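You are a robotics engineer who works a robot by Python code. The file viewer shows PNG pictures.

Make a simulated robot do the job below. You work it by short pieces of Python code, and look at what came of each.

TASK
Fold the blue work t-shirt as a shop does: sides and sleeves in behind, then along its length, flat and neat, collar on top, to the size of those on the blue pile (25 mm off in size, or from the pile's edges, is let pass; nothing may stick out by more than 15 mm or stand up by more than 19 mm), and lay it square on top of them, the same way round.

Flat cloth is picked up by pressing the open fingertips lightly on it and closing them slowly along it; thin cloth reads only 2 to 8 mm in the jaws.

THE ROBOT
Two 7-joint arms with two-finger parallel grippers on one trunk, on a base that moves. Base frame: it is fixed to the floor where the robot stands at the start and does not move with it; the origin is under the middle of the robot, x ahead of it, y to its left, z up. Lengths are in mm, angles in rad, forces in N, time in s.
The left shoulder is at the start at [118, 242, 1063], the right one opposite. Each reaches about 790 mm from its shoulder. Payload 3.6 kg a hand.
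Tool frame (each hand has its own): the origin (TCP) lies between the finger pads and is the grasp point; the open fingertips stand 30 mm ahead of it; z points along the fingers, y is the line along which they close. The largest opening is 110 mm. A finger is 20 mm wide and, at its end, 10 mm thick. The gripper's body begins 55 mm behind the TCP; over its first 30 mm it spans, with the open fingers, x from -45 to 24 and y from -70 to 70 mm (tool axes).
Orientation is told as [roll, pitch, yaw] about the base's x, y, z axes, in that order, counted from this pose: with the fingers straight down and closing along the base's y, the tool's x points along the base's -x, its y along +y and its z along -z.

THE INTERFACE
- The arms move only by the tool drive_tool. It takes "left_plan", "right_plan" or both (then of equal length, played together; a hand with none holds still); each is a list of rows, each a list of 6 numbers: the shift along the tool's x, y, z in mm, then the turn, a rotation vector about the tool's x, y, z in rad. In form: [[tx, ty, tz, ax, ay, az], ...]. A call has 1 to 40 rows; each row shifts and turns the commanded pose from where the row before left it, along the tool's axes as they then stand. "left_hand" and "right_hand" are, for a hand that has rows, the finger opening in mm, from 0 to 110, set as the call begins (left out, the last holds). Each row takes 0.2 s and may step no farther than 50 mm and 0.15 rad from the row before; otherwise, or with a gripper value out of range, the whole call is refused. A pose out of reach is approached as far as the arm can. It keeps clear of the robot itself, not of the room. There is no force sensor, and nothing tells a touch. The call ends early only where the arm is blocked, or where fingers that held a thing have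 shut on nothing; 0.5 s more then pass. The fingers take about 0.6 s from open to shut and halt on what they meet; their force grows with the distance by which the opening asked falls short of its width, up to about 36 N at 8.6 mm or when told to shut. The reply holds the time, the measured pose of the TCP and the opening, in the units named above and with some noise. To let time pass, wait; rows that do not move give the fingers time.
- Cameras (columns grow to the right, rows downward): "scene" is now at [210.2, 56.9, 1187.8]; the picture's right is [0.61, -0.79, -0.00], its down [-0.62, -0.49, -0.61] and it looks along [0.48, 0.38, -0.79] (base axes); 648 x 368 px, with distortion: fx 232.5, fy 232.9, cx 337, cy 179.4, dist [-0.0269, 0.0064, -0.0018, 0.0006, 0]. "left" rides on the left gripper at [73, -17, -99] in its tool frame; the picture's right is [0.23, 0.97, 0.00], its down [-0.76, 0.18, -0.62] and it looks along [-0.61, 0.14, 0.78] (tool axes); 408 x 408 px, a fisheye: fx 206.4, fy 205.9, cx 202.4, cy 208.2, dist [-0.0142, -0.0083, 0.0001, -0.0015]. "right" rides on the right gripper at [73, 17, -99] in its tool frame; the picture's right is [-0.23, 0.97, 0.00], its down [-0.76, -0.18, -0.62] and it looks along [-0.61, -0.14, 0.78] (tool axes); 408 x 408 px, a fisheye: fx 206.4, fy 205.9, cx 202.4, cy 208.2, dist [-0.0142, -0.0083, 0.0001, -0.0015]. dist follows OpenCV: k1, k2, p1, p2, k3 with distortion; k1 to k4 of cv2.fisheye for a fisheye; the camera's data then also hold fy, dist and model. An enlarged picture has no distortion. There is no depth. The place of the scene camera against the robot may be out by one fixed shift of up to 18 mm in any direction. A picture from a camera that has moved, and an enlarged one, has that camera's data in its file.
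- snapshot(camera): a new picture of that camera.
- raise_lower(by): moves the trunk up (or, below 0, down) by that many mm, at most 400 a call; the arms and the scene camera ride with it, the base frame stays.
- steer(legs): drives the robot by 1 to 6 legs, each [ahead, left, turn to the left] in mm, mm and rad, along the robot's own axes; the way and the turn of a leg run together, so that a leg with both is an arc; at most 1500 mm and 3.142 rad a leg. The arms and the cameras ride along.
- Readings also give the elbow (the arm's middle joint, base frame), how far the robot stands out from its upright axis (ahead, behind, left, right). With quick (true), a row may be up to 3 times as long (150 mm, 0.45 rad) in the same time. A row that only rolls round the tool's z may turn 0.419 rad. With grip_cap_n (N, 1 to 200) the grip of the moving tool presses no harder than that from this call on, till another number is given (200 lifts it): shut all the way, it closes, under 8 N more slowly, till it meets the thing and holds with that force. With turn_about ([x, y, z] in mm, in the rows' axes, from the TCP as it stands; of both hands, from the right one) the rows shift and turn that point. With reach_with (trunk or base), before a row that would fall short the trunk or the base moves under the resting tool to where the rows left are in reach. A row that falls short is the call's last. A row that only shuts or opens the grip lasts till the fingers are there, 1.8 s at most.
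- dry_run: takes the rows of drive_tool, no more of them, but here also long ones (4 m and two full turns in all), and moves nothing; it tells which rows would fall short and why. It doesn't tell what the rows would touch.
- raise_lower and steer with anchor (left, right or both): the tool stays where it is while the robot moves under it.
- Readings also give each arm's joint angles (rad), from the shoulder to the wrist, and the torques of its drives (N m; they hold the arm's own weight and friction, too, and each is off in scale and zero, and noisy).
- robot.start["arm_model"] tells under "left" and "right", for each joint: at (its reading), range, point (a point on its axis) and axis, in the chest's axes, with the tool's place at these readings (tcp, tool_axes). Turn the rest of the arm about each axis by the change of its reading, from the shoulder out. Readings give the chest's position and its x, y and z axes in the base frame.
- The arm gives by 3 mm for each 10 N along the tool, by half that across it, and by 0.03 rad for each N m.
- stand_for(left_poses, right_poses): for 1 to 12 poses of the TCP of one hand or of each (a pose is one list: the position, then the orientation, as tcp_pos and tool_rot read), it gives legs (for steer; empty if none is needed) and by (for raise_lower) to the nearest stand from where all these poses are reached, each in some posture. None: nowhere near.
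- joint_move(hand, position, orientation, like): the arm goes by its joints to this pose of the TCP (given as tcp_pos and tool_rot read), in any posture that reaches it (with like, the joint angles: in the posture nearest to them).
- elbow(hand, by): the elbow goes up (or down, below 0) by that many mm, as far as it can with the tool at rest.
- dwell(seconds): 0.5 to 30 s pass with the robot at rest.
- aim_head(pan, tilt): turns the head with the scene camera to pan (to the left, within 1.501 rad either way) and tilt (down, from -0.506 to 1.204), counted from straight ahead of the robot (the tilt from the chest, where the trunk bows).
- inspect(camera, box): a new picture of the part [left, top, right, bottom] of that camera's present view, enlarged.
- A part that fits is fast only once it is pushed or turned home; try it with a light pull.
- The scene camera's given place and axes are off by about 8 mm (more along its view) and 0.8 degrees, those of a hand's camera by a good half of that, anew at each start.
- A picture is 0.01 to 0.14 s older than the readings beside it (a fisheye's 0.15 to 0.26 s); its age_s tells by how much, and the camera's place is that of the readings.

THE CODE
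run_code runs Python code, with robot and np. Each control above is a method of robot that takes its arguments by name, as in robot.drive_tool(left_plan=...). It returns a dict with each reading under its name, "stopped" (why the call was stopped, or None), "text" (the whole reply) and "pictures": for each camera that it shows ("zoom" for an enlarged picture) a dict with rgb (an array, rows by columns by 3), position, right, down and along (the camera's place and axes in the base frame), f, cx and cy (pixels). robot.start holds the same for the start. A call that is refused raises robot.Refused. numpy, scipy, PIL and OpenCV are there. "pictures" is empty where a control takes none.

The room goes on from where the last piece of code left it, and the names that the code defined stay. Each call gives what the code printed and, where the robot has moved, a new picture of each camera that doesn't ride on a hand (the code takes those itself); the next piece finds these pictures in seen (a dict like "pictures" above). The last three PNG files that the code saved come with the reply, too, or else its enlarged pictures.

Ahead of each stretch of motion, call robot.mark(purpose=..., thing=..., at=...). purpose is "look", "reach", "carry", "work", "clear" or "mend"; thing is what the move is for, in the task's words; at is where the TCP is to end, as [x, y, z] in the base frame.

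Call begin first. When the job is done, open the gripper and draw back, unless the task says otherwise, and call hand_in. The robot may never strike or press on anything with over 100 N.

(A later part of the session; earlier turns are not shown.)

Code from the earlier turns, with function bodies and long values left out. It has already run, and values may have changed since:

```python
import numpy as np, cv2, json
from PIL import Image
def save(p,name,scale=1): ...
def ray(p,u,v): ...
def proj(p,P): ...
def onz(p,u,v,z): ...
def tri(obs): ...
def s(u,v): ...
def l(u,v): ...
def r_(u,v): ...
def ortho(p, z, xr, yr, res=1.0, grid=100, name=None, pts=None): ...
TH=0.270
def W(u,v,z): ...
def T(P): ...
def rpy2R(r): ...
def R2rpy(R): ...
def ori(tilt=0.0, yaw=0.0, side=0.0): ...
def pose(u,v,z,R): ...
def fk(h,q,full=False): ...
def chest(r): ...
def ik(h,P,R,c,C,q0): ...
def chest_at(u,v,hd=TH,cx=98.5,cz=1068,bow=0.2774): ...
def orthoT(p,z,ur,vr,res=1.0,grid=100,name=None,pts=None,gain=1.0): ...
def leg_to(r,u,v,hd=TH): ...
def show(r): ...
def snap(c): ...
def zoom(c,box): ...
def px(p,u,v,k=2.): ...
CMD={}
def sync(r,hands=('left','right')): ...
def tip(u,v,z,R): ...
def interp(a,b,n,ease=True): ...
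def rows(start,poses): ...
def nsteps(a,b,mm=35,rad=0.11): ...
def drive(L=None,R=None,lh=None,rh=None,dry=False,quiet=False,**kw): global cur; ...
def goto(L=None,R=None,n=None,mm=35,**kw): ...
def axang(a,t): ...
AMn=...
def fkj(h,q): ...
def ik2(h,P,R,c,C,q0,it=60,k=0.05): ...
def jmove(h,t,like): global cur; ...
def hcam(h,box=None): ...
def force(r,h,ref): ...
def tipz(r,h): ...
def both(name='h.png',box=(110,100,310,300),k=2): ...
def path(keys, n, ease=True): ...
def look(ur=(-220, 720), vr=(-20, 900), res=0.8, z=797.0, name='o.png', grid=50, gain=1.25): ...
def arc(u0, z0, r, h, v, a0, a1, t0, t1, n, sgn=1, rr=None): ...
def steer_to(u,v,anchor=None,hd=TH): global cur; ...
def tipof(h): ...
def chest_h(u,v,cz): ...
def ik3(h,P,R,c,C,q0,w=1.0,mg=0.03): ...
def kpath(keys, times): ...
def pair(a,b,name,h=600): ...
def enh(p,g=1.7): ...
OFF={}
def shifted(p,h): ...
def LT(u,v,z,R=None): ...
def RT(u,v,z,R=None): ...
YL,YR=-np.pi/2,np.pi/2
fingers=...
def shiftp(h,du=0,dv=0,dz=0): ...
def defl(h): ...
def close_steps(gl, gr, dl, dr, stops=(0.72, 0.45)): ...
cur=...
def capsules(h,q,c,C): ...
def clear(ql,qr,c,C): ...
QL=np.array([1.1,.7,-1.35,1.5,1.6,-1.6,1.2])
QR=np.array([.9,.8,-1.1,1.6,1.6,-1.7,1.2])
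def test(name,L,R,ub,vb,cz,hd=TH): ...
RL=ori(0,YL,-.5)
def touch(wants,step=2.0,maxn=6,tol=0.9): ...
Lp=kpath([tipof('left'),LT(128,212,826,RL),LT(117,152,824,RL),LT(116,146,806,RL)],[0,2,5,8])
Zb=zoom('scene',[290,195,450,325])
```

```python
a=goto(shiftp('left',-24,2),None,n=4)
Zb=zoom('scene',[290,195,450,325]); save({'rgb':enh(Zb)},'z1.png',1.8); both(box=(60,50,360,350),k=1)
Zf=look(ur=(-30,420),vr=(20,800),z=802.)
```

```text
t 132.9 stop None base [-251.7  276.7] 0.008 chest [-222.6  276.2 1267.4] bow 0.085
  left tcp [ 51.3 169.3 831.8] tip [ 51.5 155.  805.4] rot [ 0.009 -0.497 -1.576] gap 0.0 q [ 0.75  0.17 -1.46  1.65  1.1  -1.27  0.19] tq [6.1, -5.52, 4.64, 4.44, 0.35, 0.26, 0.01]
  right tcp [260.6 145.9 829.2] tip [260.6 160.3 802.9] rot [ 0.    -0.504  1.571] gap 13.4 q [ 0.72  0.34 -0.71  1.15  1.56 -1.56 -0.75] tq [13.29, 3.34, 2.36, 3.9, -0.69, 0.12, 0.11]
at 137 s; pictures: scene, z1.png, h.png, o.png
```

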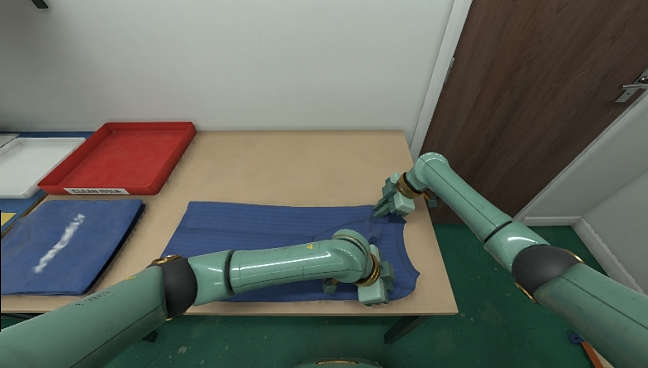

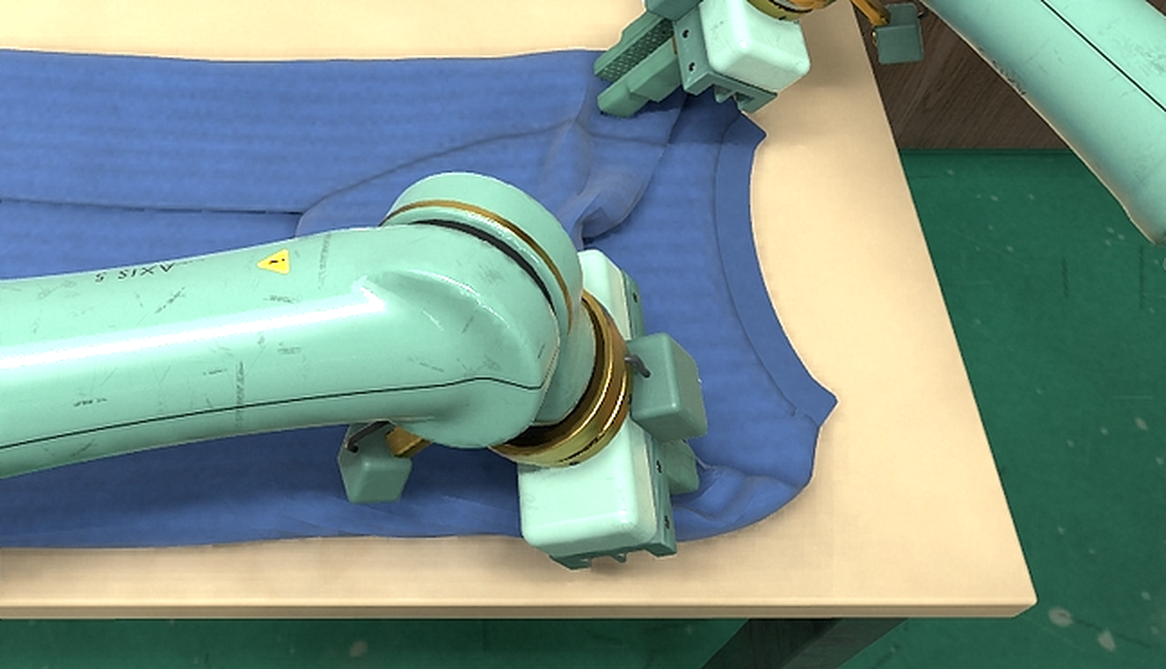

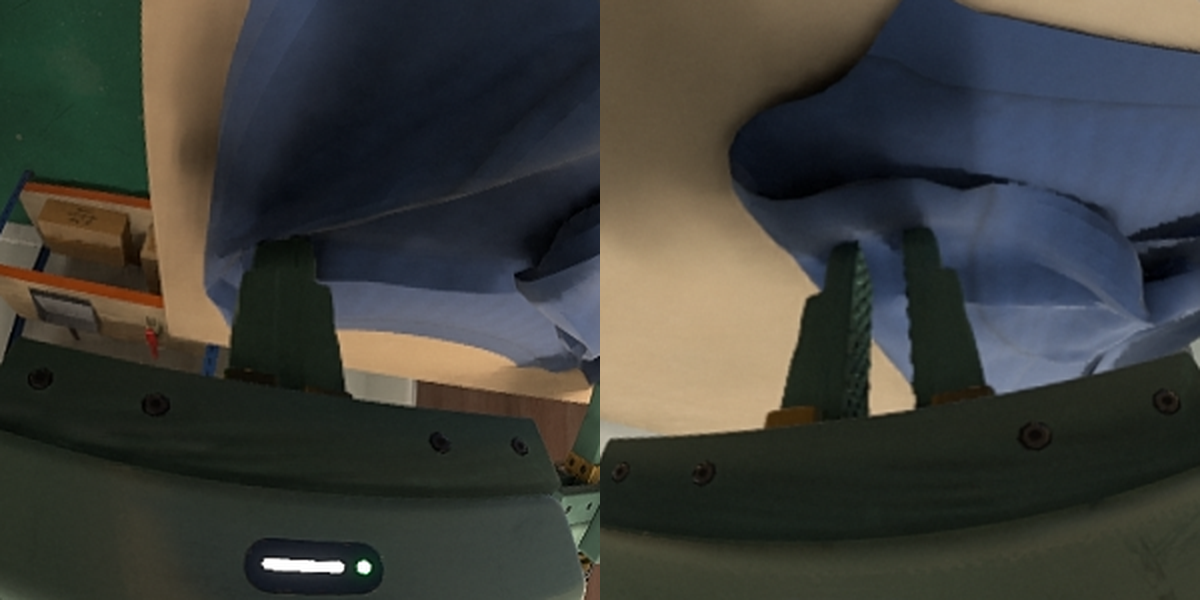

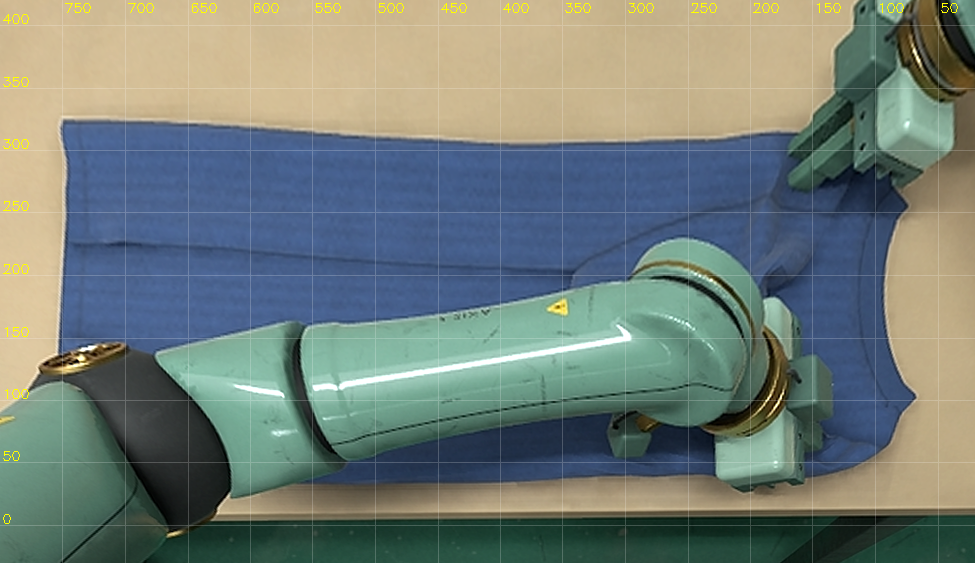

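```python
robot.mark(purpose="clear",thing="blue work t-shirt",at=list(map(float,tip(*LT(40,170,885))[0])))
ts=[0,3,16]
Lp=kpath([tipof('left'),LT(62,162,838,ori(0,YL+.1,-.45)),LT(20,150,890,ori(0,0,0))],ts)
Rp=kpath([tipof('right'),RT(282,152,838,ori(0,YR-.1,.45)),RT(280,125,890,ori(0,0,0))],ts)
d=drive(Lp,Rp,dry=True)
if 'every row' in d['text']:
    a=drive(Lp,Rp,lh=46,rh=46)
    Zf=look(ur=(-30,420),vr=(20,800),z=802.)
    Rz=hcam('right'); Lz=hcam('left'); pair(enh(Lz,1.6),enh(Rz,1.6),'h.png',900)
    Zb=zoom('scene',[290,195,450,325]); save({'rgb':enh(Zb)},'z1.png',1.8)
```

```text
every row is in reach
t 141.2 stop None base [-251.7  276.7] 0.008 chest [-222.   276.2 1267.5] bow 0.085
  left tcp [  8.  155.5 923.2] tip [  7.9 155.6 893.2] rot [0.003 0.002 0.004] gap 46.4 q [ 0.89 -0.17 -1.46  1.67  1.67 -2.33  2.54] tq [7.05, -7.73, 6.89, 4.15, -0.05, 0.12, -0.07]
  right tcp [257.5 119.6 917.6] tip [257.5 119.6 887.6] rot [-0.002  0.     0.002] gap 46.4 q [ 0.93  0.39 -0.92  1.42  1.6  -2.15  1.5 ] tq [17.15, 0.62, 4.39, 4.68, -0.18, 0.1, 0.08]
at 141 s; pictures: scene, o.png, h.png, z1.png
```

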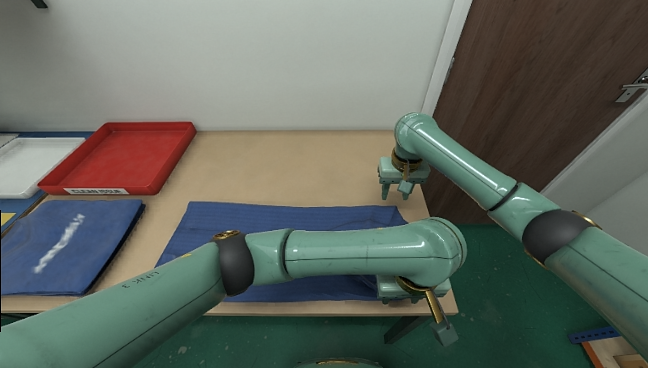

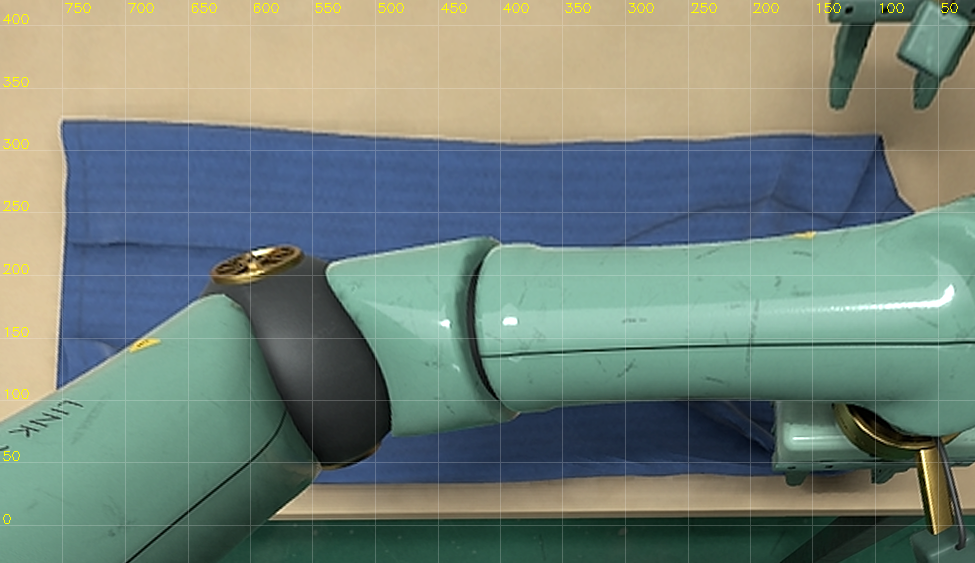

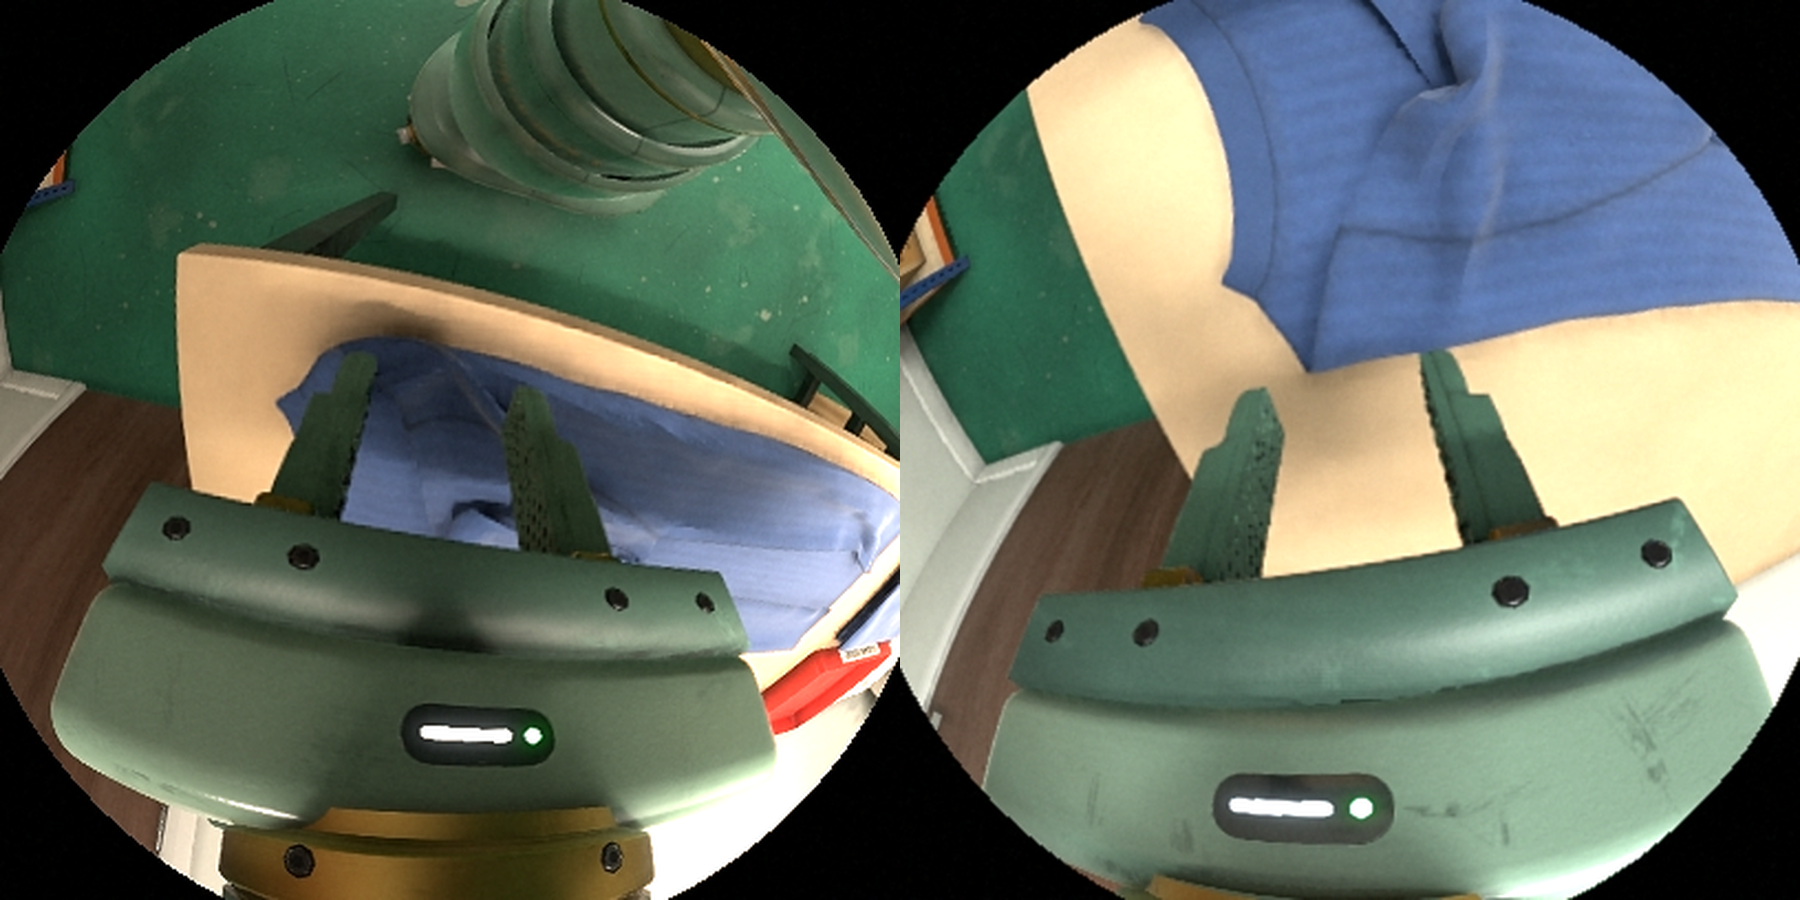

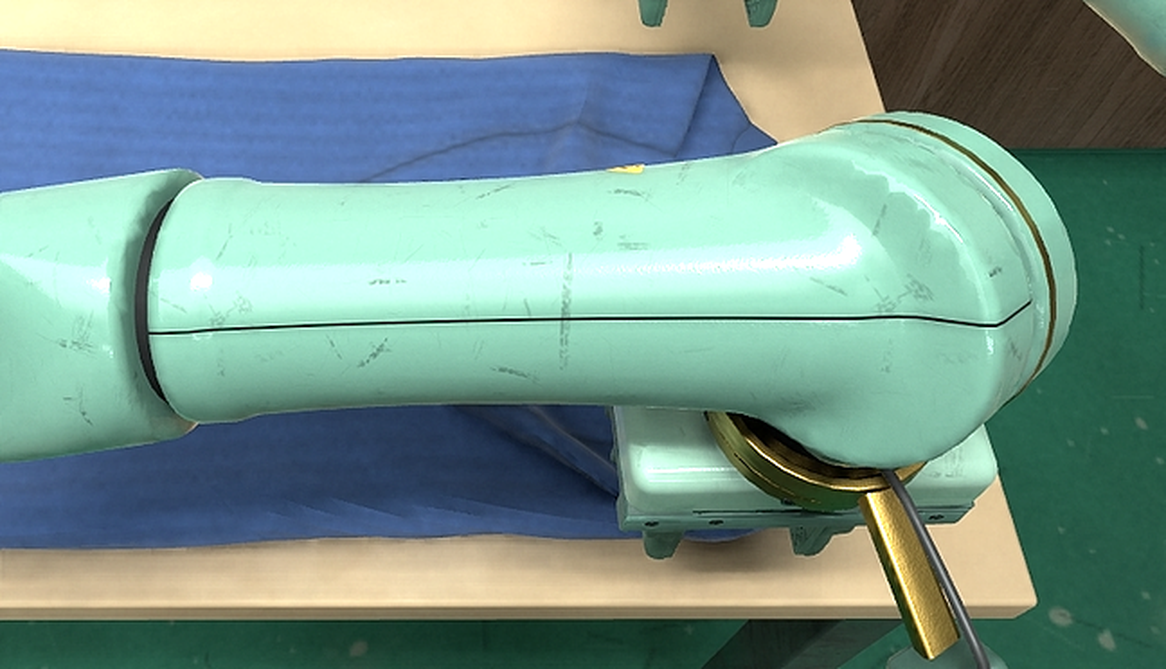

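```python
Lq=hcam('left',[100,120,300,270]); Rq=hcam('right',[110,0,330,200])
i1=orthoT(shifted(Lz,'left'),804.,(0,330),(30,360),0.4,grid=25,gain=1.7); i2=orthoT(shifted(Rz,'right'),804.,(0,330),(30,360),0.4,grid=25,gain=1.6); pair(i1,i2,'o.png',825)
pair(enh(Lq,1.9),enh(Rq,1.7),'h.png',900)
```

```text
at 141 s; pictures: o.png, h.png
```

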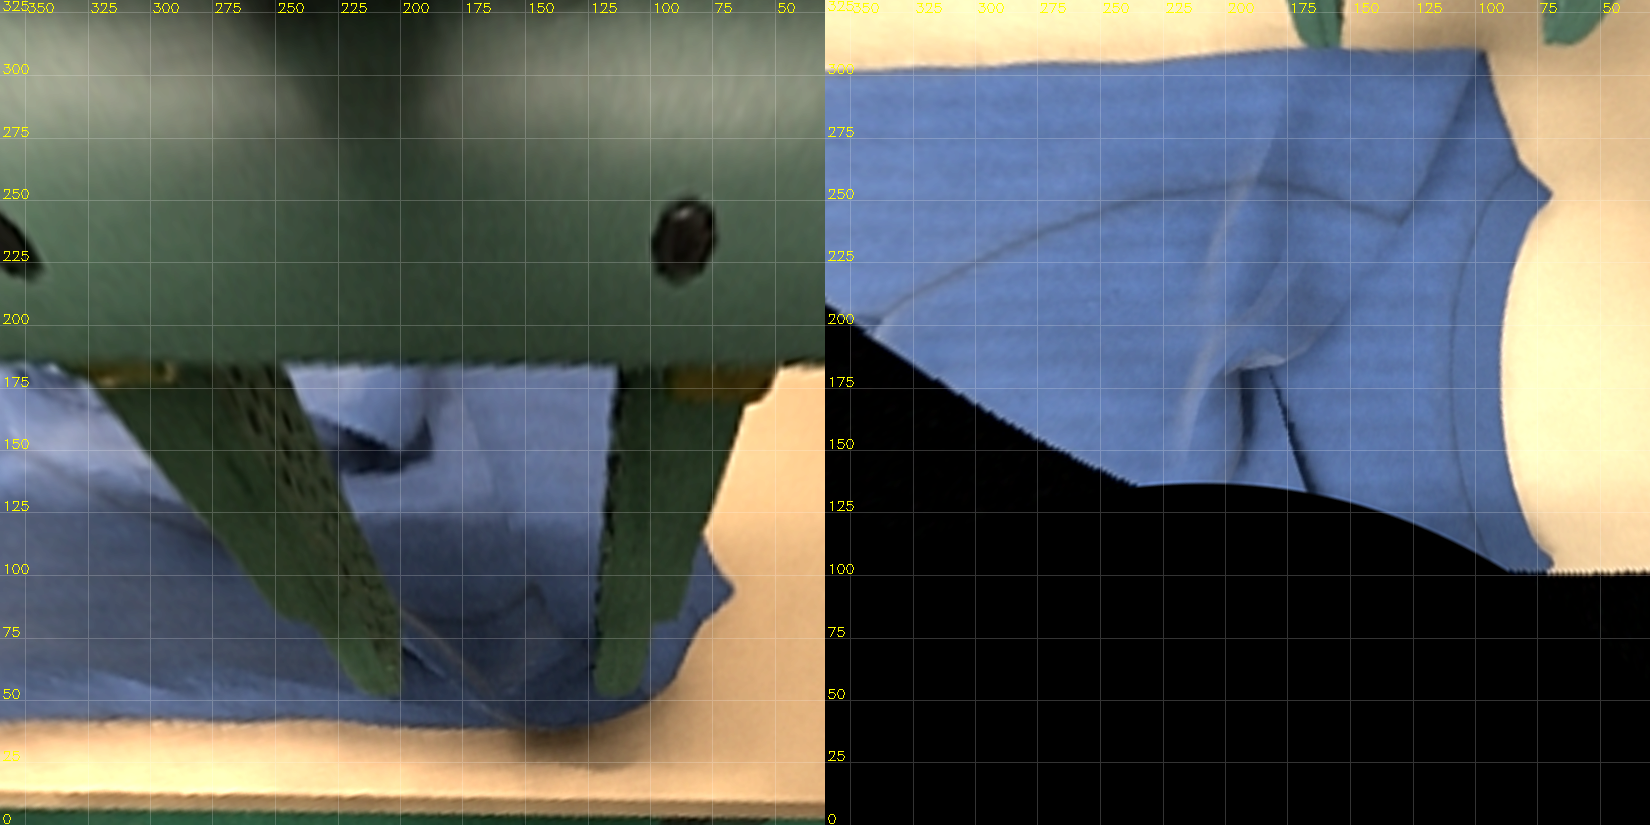

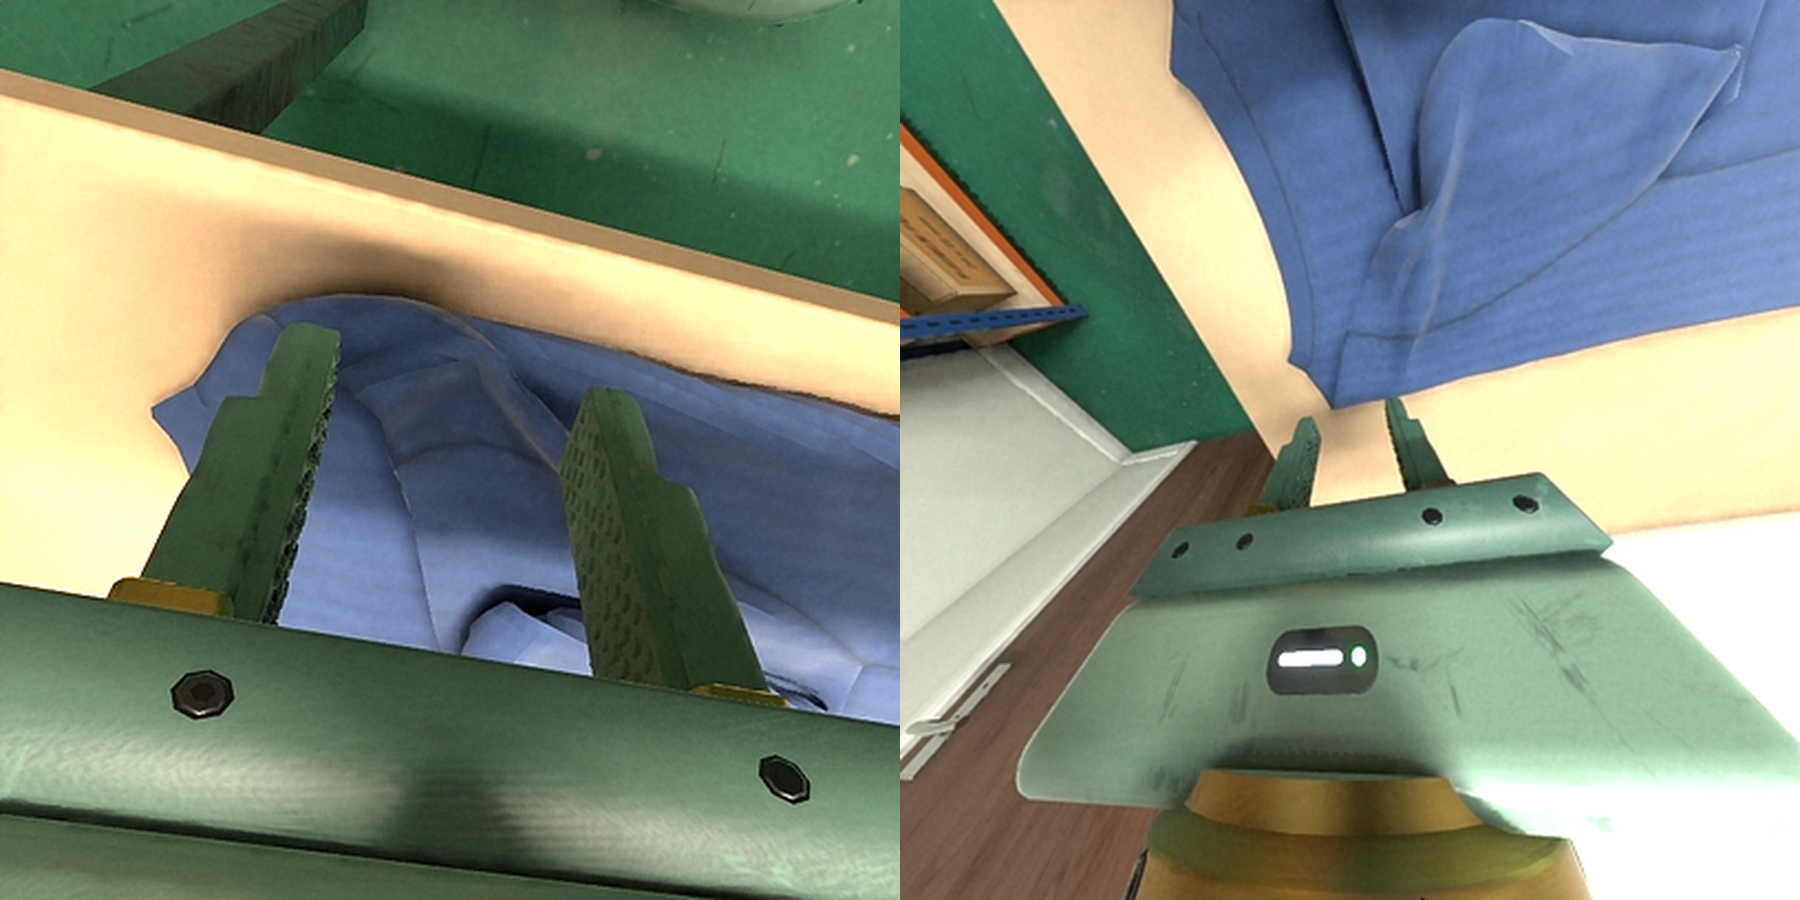

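```python
import time
def chest_f(ub,vb,dh,cz=1268):
    bow=np.interp(cz,[1068,1268,1400],[0.278,0.085,0.03]); cx=np.interp(cz,[1068,1268,1400],[98.5,30,12]); return chest_at(ub,vb,hd=TH+dh,cx=cx,cz=cz,bow=bow)
def feas(L,R,c,C):
    for h,t,q0 in(('right',R,QR),('left',L,QL)):
        P,Rm=tip(*t); w=P-190*Rm[:,2]; s_=c+C@AMn[h]['pt'][1]; dd=np.linalg.norm(w-s_)
        if dd>588 or dd<260: return False
        q,e,el,mg=ik3(h,P,Rm,c,C,q0,mg=0.12)
        if e>1.5: return False
    return True
FP=[(138,0,0),(175,115,-.08),(245,205,-.17),(335,258,-.27),(427,277,-.37),(500,232,-.47),(570,168,-.57),(640,95,-.68),(706,20,-.8)]
poses=[(LT(68+i*0.8,v,802+z,ori(0,0,s_)),RT(287+i*.8,v,802+z,ori(0,0,s_))) for i,(v,z,s_) in enumerate(FP)]+[(LT(75,730,812),RT(293,730,812))]
t0=time.time()
print('start',''.join('X' if feas(L,R,*chest_f(-252,277,0.008)) else '.' for L,R in poses))
for dh in(0,0.35,0.7):
  for ub in(-220,):
    for vb in(350,450,550,650,750,850):
        print(dh,ub,vb,''.join('X' if feas(L,R,*chest_f(ub,vb,dh)) else '.' for L,R in poses))
print(time.time()-t0)
```

```text
start XXX.......
0 -220 350 .XXX......
0 -220 450 ...XX.....
0 -220 550 ...XXX....
0 -220 650 ....XXX...
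0 -220 750 .....XXX.X
0 -220 850 ......XXXX
0.35 -220 350 ...XXX....
0.35 -220 450 ...XXXX...
0.35 -220 550 ....XXX..X
0.35 -220 650 .....XXX.X
0.35 -220 750 ......XXXX
0.35 -220 850 .......XX.
0.7 -220 350 ...XXXX...
0.7 -220 450 ....XXX..X
0.7 -220 550 .....XXX.X
0.7 -220 650 ......XXXX
0.7 -220 750 .......XX.
0.7 -220 850 ..........
2.4096758365631104
at 141 s; pictures: none, as the robot has not moved
```

```python
S=snap('scene'); Lz=hcam('left')
im=cv2.resize(enh(Lz,1.5),None,fx=2.5,fy=2.5,interpolation=cv2.INTER_CUBIC); x,y,h=cur['robot x, y, heading']
for r0,col in((150,(255,0,0)),(180,(255,255,0)),(210,(0,255,255))):
    for a_ in np.linspace(-1.6,1.6,65):
        q=(proj(Lz,[x+r0*np.cos(h+a_),y+r0*np.sin(h+a_),790])+.5)*2.5
        if q[0]>0: cv2.circle(im,(int(q[0]),int(q[1])),2,col,-1)
Image.fromarray(im[:500]).save('l.png')
im=cv2.resize(enh(S,1.5),None,fx=3,fy=3,interpolation=cv2.INTER_CUBIC)
for r0,col in((150,(255,0,0)),(180,(255,255,0)),(210,(0,255,255))):
    for a_ in np.linspace(-1.6,1.6,65):
        q=(proj(S,[x+r0*np.cos(h+a_),y+r0*np.sin(h+a_),790])+.5)*3
        if q[0]>0: cv2.circle(im,(int(q[0]),int(q[1])),2,col,-1)
Image.fromarray(im[850:,600:1400]).save('s.png')
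```

```text
at 141 s; pictures: l.png, s.png
```

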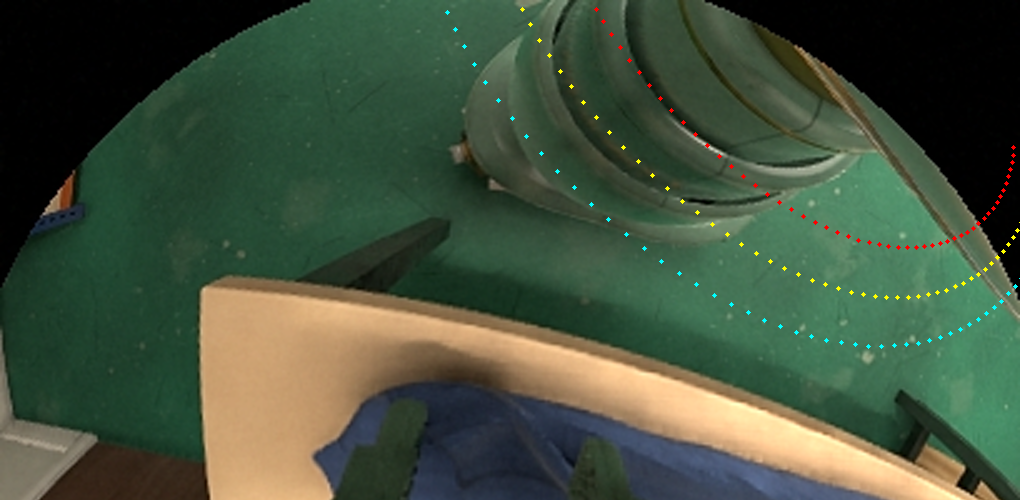

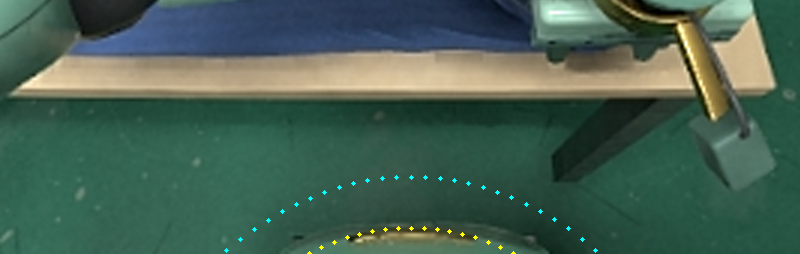

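```python
RS=ori(0,0,0.05)
robot.mark(purpose="reach",thing="shoulders of the blue work t-shirt",at=list(map(float,tip(*LT(68,119,802,RS))[0])))
a=goto(tip(*LT(68,119,830,RS)),tip(*RT(286,121,830,RS)),n=5,lh=44,rh=44)
def check(zs=803.,half=70,name='o.png'):
    ims=[]
    for h in('left','right'):
        p=hcam(h); c=T(CMD[h][0]+30*CMD[h][1][:,2]); ims.append(orthoT(p,zs+OFF[h][2],(c[0]-half,c[0]+half),(c[1]-half,c[1]+half),0.2,grid=20,gain=1.7,pts=fingers(h)))
    pair(ims[0],ims[1],name,ims[0].shape[0])
check(); both()
```

```text
t 142.7 stop None base [-251.7  276.7] 0.008 chest [-222.   275.9 1267.5] bow 0.085
  left tcp [ 55.6 122.3 862.4] tip [ 55.7 124.  832.4] rot [ 0.056 -0.002 -0.003] gap 43.4 q [ 0.83 -0.31 -1.42  1.21  1.39 -2.08  2.13] tq [7.23, -9.56, 5.23, 4.49, -0.04, 0.04, -0.01]
  right tcp [263.7 114.6 857.6] tip [263.6 116.  827.6] rot [0.046 0.004 0.002] gap 43.4 q [ 0.85  0.35 -0.89  1.26  1.42 -1.91  1.25] tq [16.56, 1.73, 3.87, 5.82, -0.11, 0.06, 0.1]
at 143 s; pictures: scene, o.png, h.png
```

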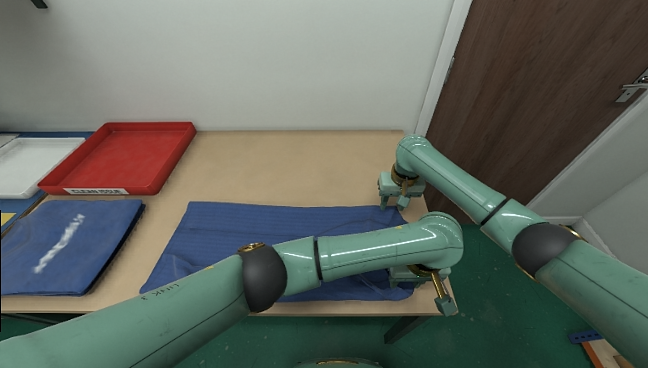

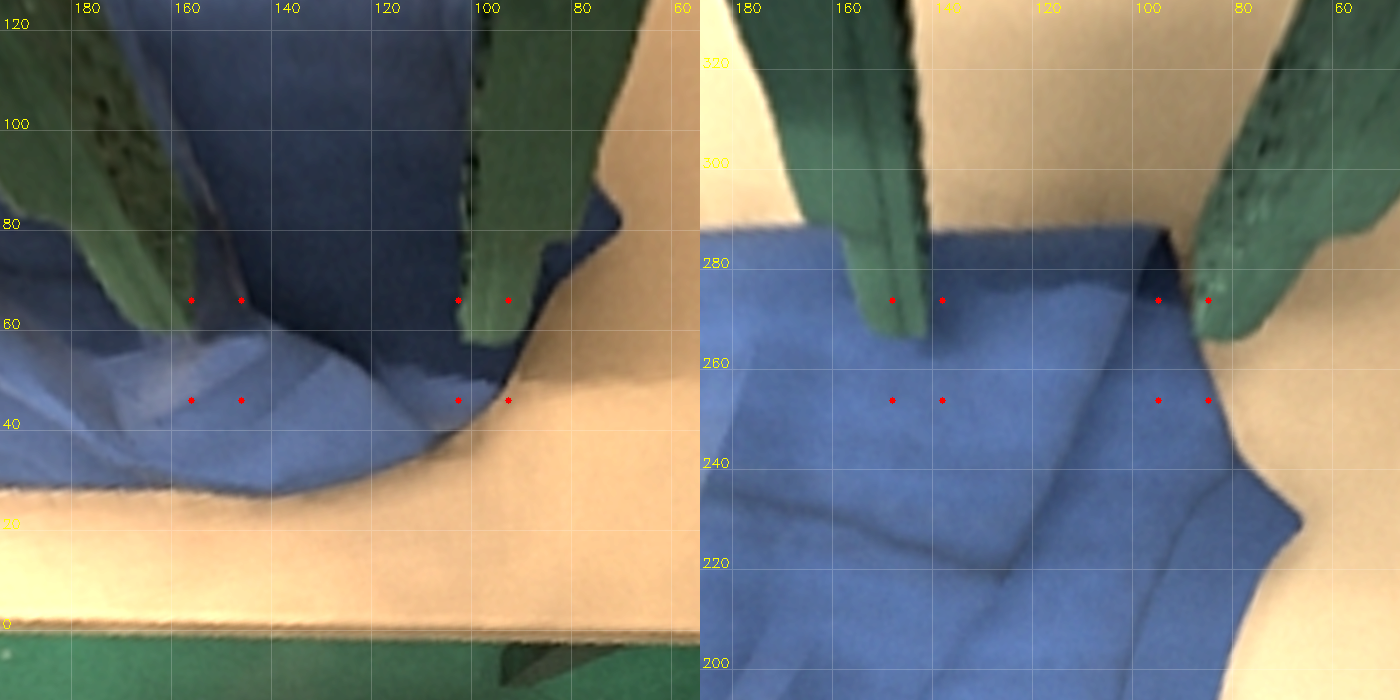

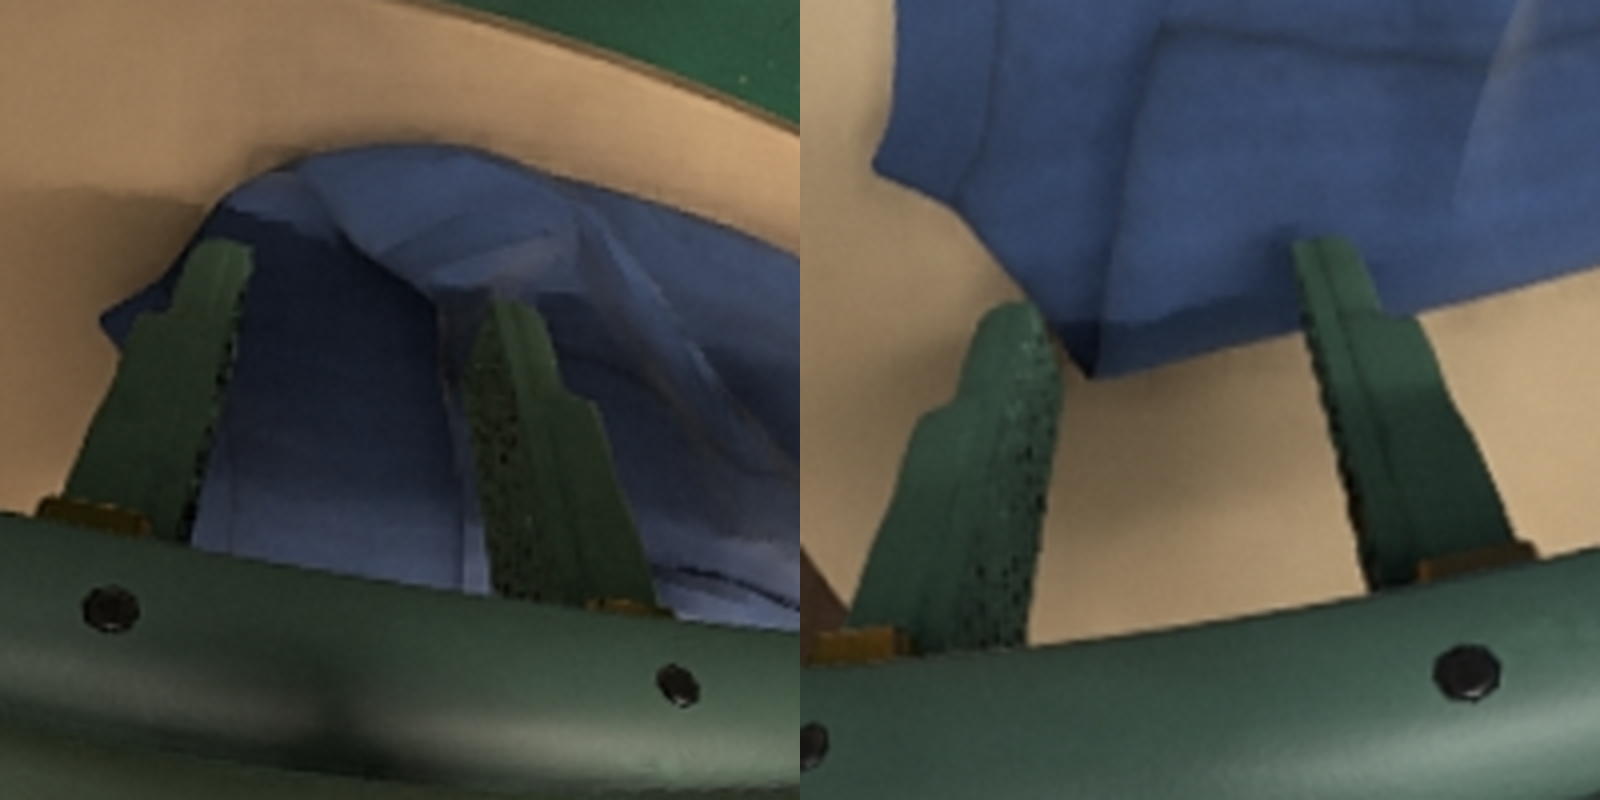

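```python
RSl=ori(0,0,0.07)
tl_,tr_=tip(56,123.5,804.5,RSl),tip(264,117,798.5,RS)
d=goto(tl_,tr_,n=4,dry=True)
if 'every row' in d['text']:
    a=goto(tl_,tr_,n=4,quiet=True); touch({'left':2.6,'right':2.4})
    both('h1.png')
    robot.mark(purpose="work",thing="pinch the shoulders of the blue work t-shirt",at=list(map(float,W(56,143,835))))
    for g0,g1 in((43.4,33),(33,22)):
        drive([shiftp('left',0,(g0-g1)/2)],[shiftp('right',0,(g0-g1)/2)],lh=g1,rh=g1,quiet=True); print(cur['left_finger_gap'],cur['right_finger_gap'],defl('left'),defl('right'))
    both()
```

```text
every row is in reach
{'left': (800.3, 2.4), 'right': (800.6, 2.1)} 2
33.4 32.6 2.433469992401797 2.237492188151009
21.4 20.2 2.6334699924017286 2.237492188151009
at 147 s; pictures: scene, h1.png, h.png
```

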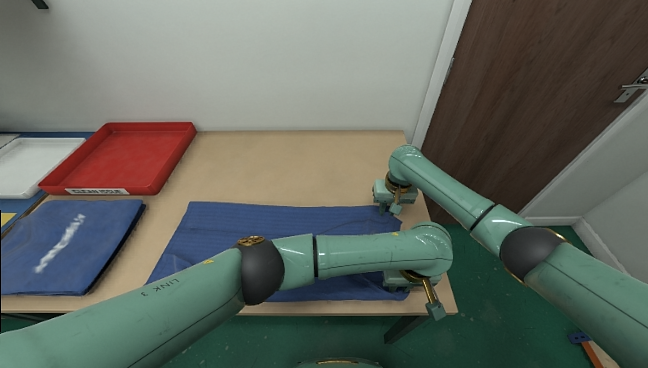

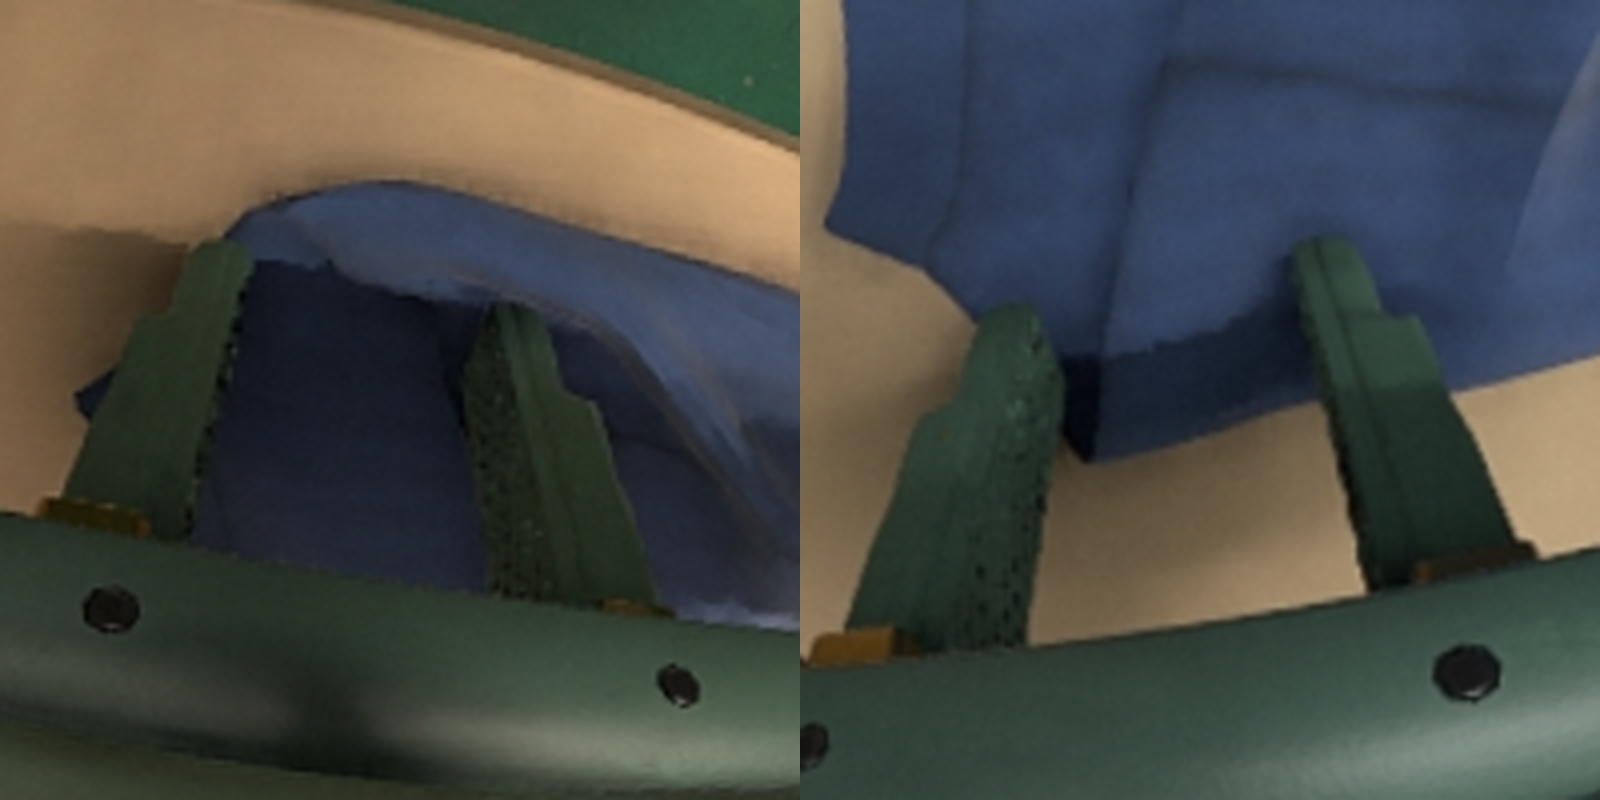

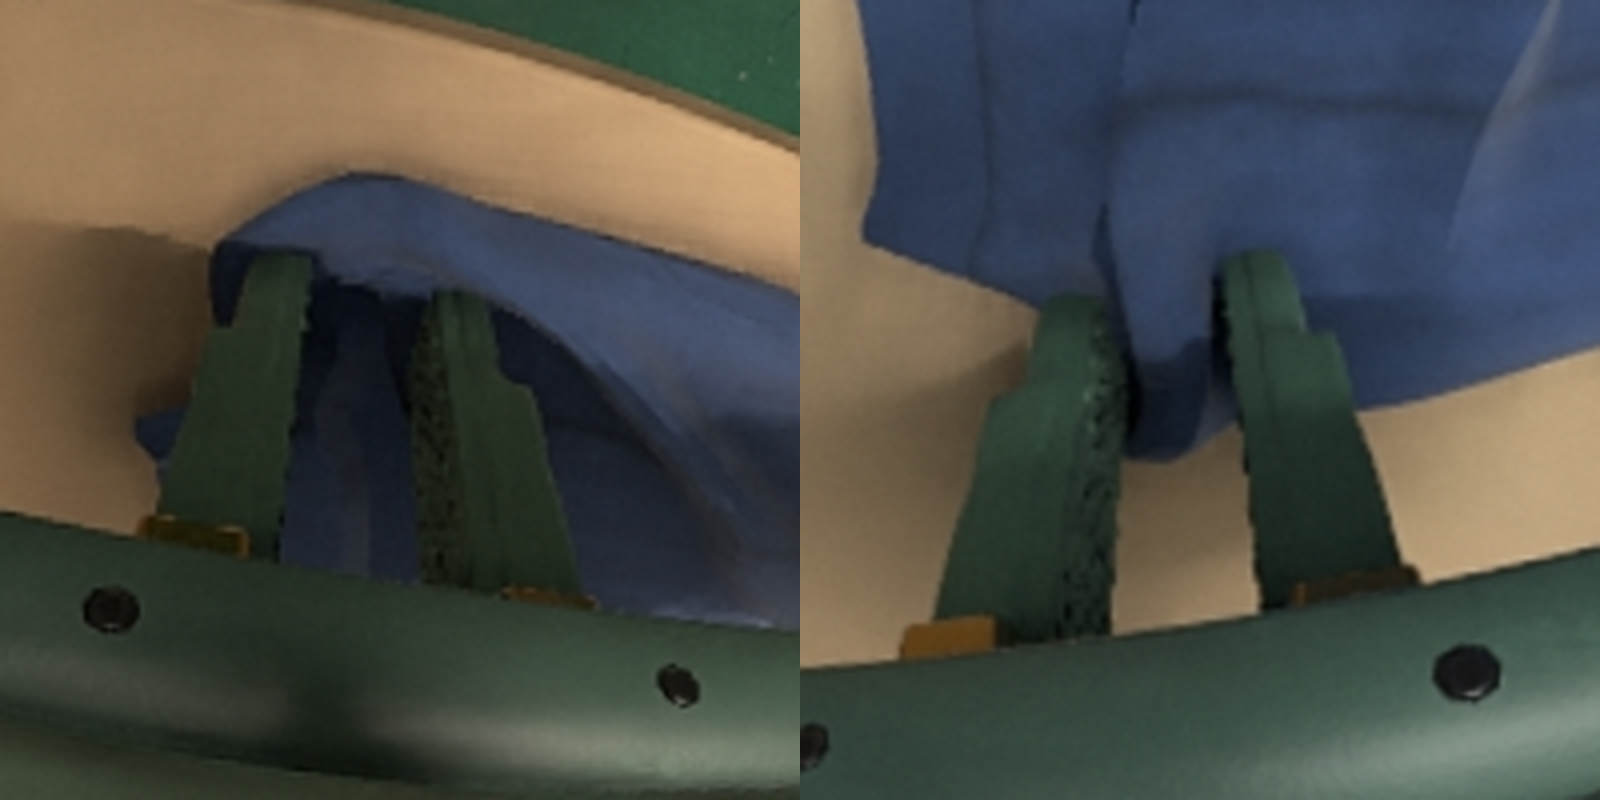

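```python
drive([shiftp('left',0,8,0.5)]*3,[shiftp('right',0,8,0.5)]*3,lh=0,rh=0); both('h0.png')
print(tipof('left')[:3],tipof('right')[:3])
def FK_(v,z,s_,du=0): return LT(68+du,v,801+z,ori(0,0,s_)),RT(286+du,v,801+z,ori(0,0,s_))
keys=[FK_(146,35,0.02),FK_(178,112,-.08),FK_(238,192,-.17),FK_(305,236,-.22)]
ts=[0,3,7,11,15]
Lp=kpath([tipof('left')]+[k[0] for k in keys],ts); Rp=kpath([tipof('right')]+[k[1] for k in keys],ts)
d=drive(Lp,Rp,dry=True)
```

```text
t 147.9 stop None base [-251.7  276.7] 0.008 chest [-222.9  275.8 1268.4] bow 0.084
  left tcp [ 54.5 139.7 833.2] tip [ 54.5 141.6 803.3] rot [ 0.064  0.002 -0.005] gap 4.0 q [ 0.88 -0.26 -1.55  1.2   1.4  -1.92  2.09] tq [6.32, -6.66, 4.45, 2.48, 0.18, -0.14, -0.06]
  right tcp [263.3 133.7 829.2] tip [263.3 135.1 799.2] rot [ 0.047  0.    -0.001] gap 7.0 q [ 0.83  0.28 -0.91  1.16  1.33 -1.8   1.19] tq [13.84, 0.69, 2.66, 4.53, -0.26, 0.21, 0.07]
(np.float64(56.0), np.float64(142.2), np.float64(800.8)) (np.float64(264.0), np.float64(135.7), np.float64(797.0))
every row is in reach
at 148 s; pictures: scene, h0.png
```

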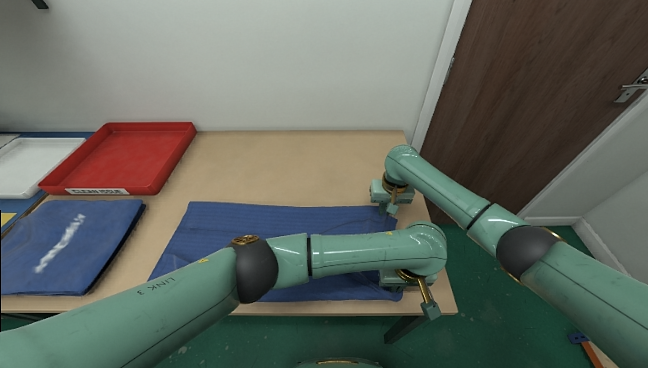

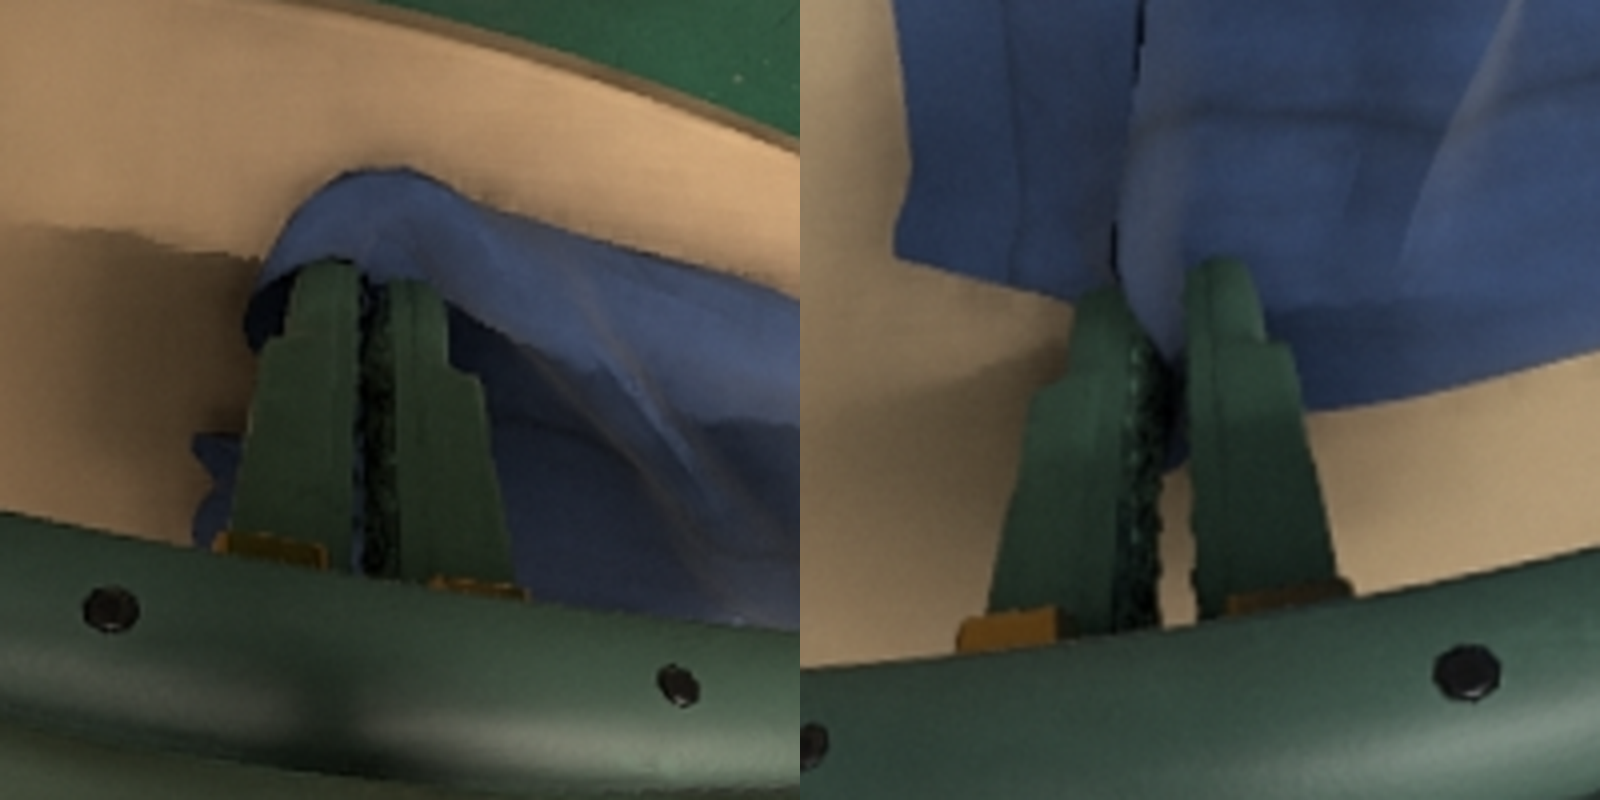

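```python
robot.mark(purpose="work",thing="fold the blue work t-shirt along its length",at=list(map(float,tip(*RT(290,706,822,ori(0,0,-.8)))[0])))
a=drive(Lp,Rp)
Rz=hcam('right'); Lz=hcam('left'); pair(enh(Lz,1.6),enh(Rz,1.6),'h.png',800)
cur_poses=(FK_(305,236,-.22))
for vb in(330,360,390,420):
  for dh in(.25,.35,.45):
    print(vb,dh,''.join('X' if feas(L,R,*chest_f(-225,vb,dh)) else '.' for L,R in [cur_poses]+poses[3:8]))
```

```text
t 152.1 stop None base [-251.7  276.7] 0.008 chest [-221.5  276.5 1266.9] bow 0.086
  left tcp [  55.2  317.2 1069.5] tip [  55.3  310.7 1040.2] rot [-0.217 -0.002  0.004] gap 3.4 q [ 1.27  0.46 -1.23  2.28  2.08 -2.1   2.45] tq [8.89, -0.67, 8.1, 1.24, 0.1, 0.31, 0.01]
  right tcp [ 264.   306.2 1064. ] tip [ 263.9  299.6 1034.7] rot [-0.222  0.005 -0.003] gap 6.7 q [ 1.47 -0.16 -1.27  0.94  2.07 -2.46  1.98] tq [19.75, -1.93, 4.21, 3.03, -0.4, -0.16, 0.09]
330 0.25 XXX...
330 0.35 XXX...
330 0.45 XXXX..
360 0.25 XXX...
360 0.35 XXXX..
360 0.45 XXXX..
390 0.25 XXXX..
390 0.35 XXXX..
390 0.45 .XXX..
420 0.25 XXXX..
420 0.35 .XXX..
420 0.45 .XXXX.
at 153 s; pictures: scene, h.png
```

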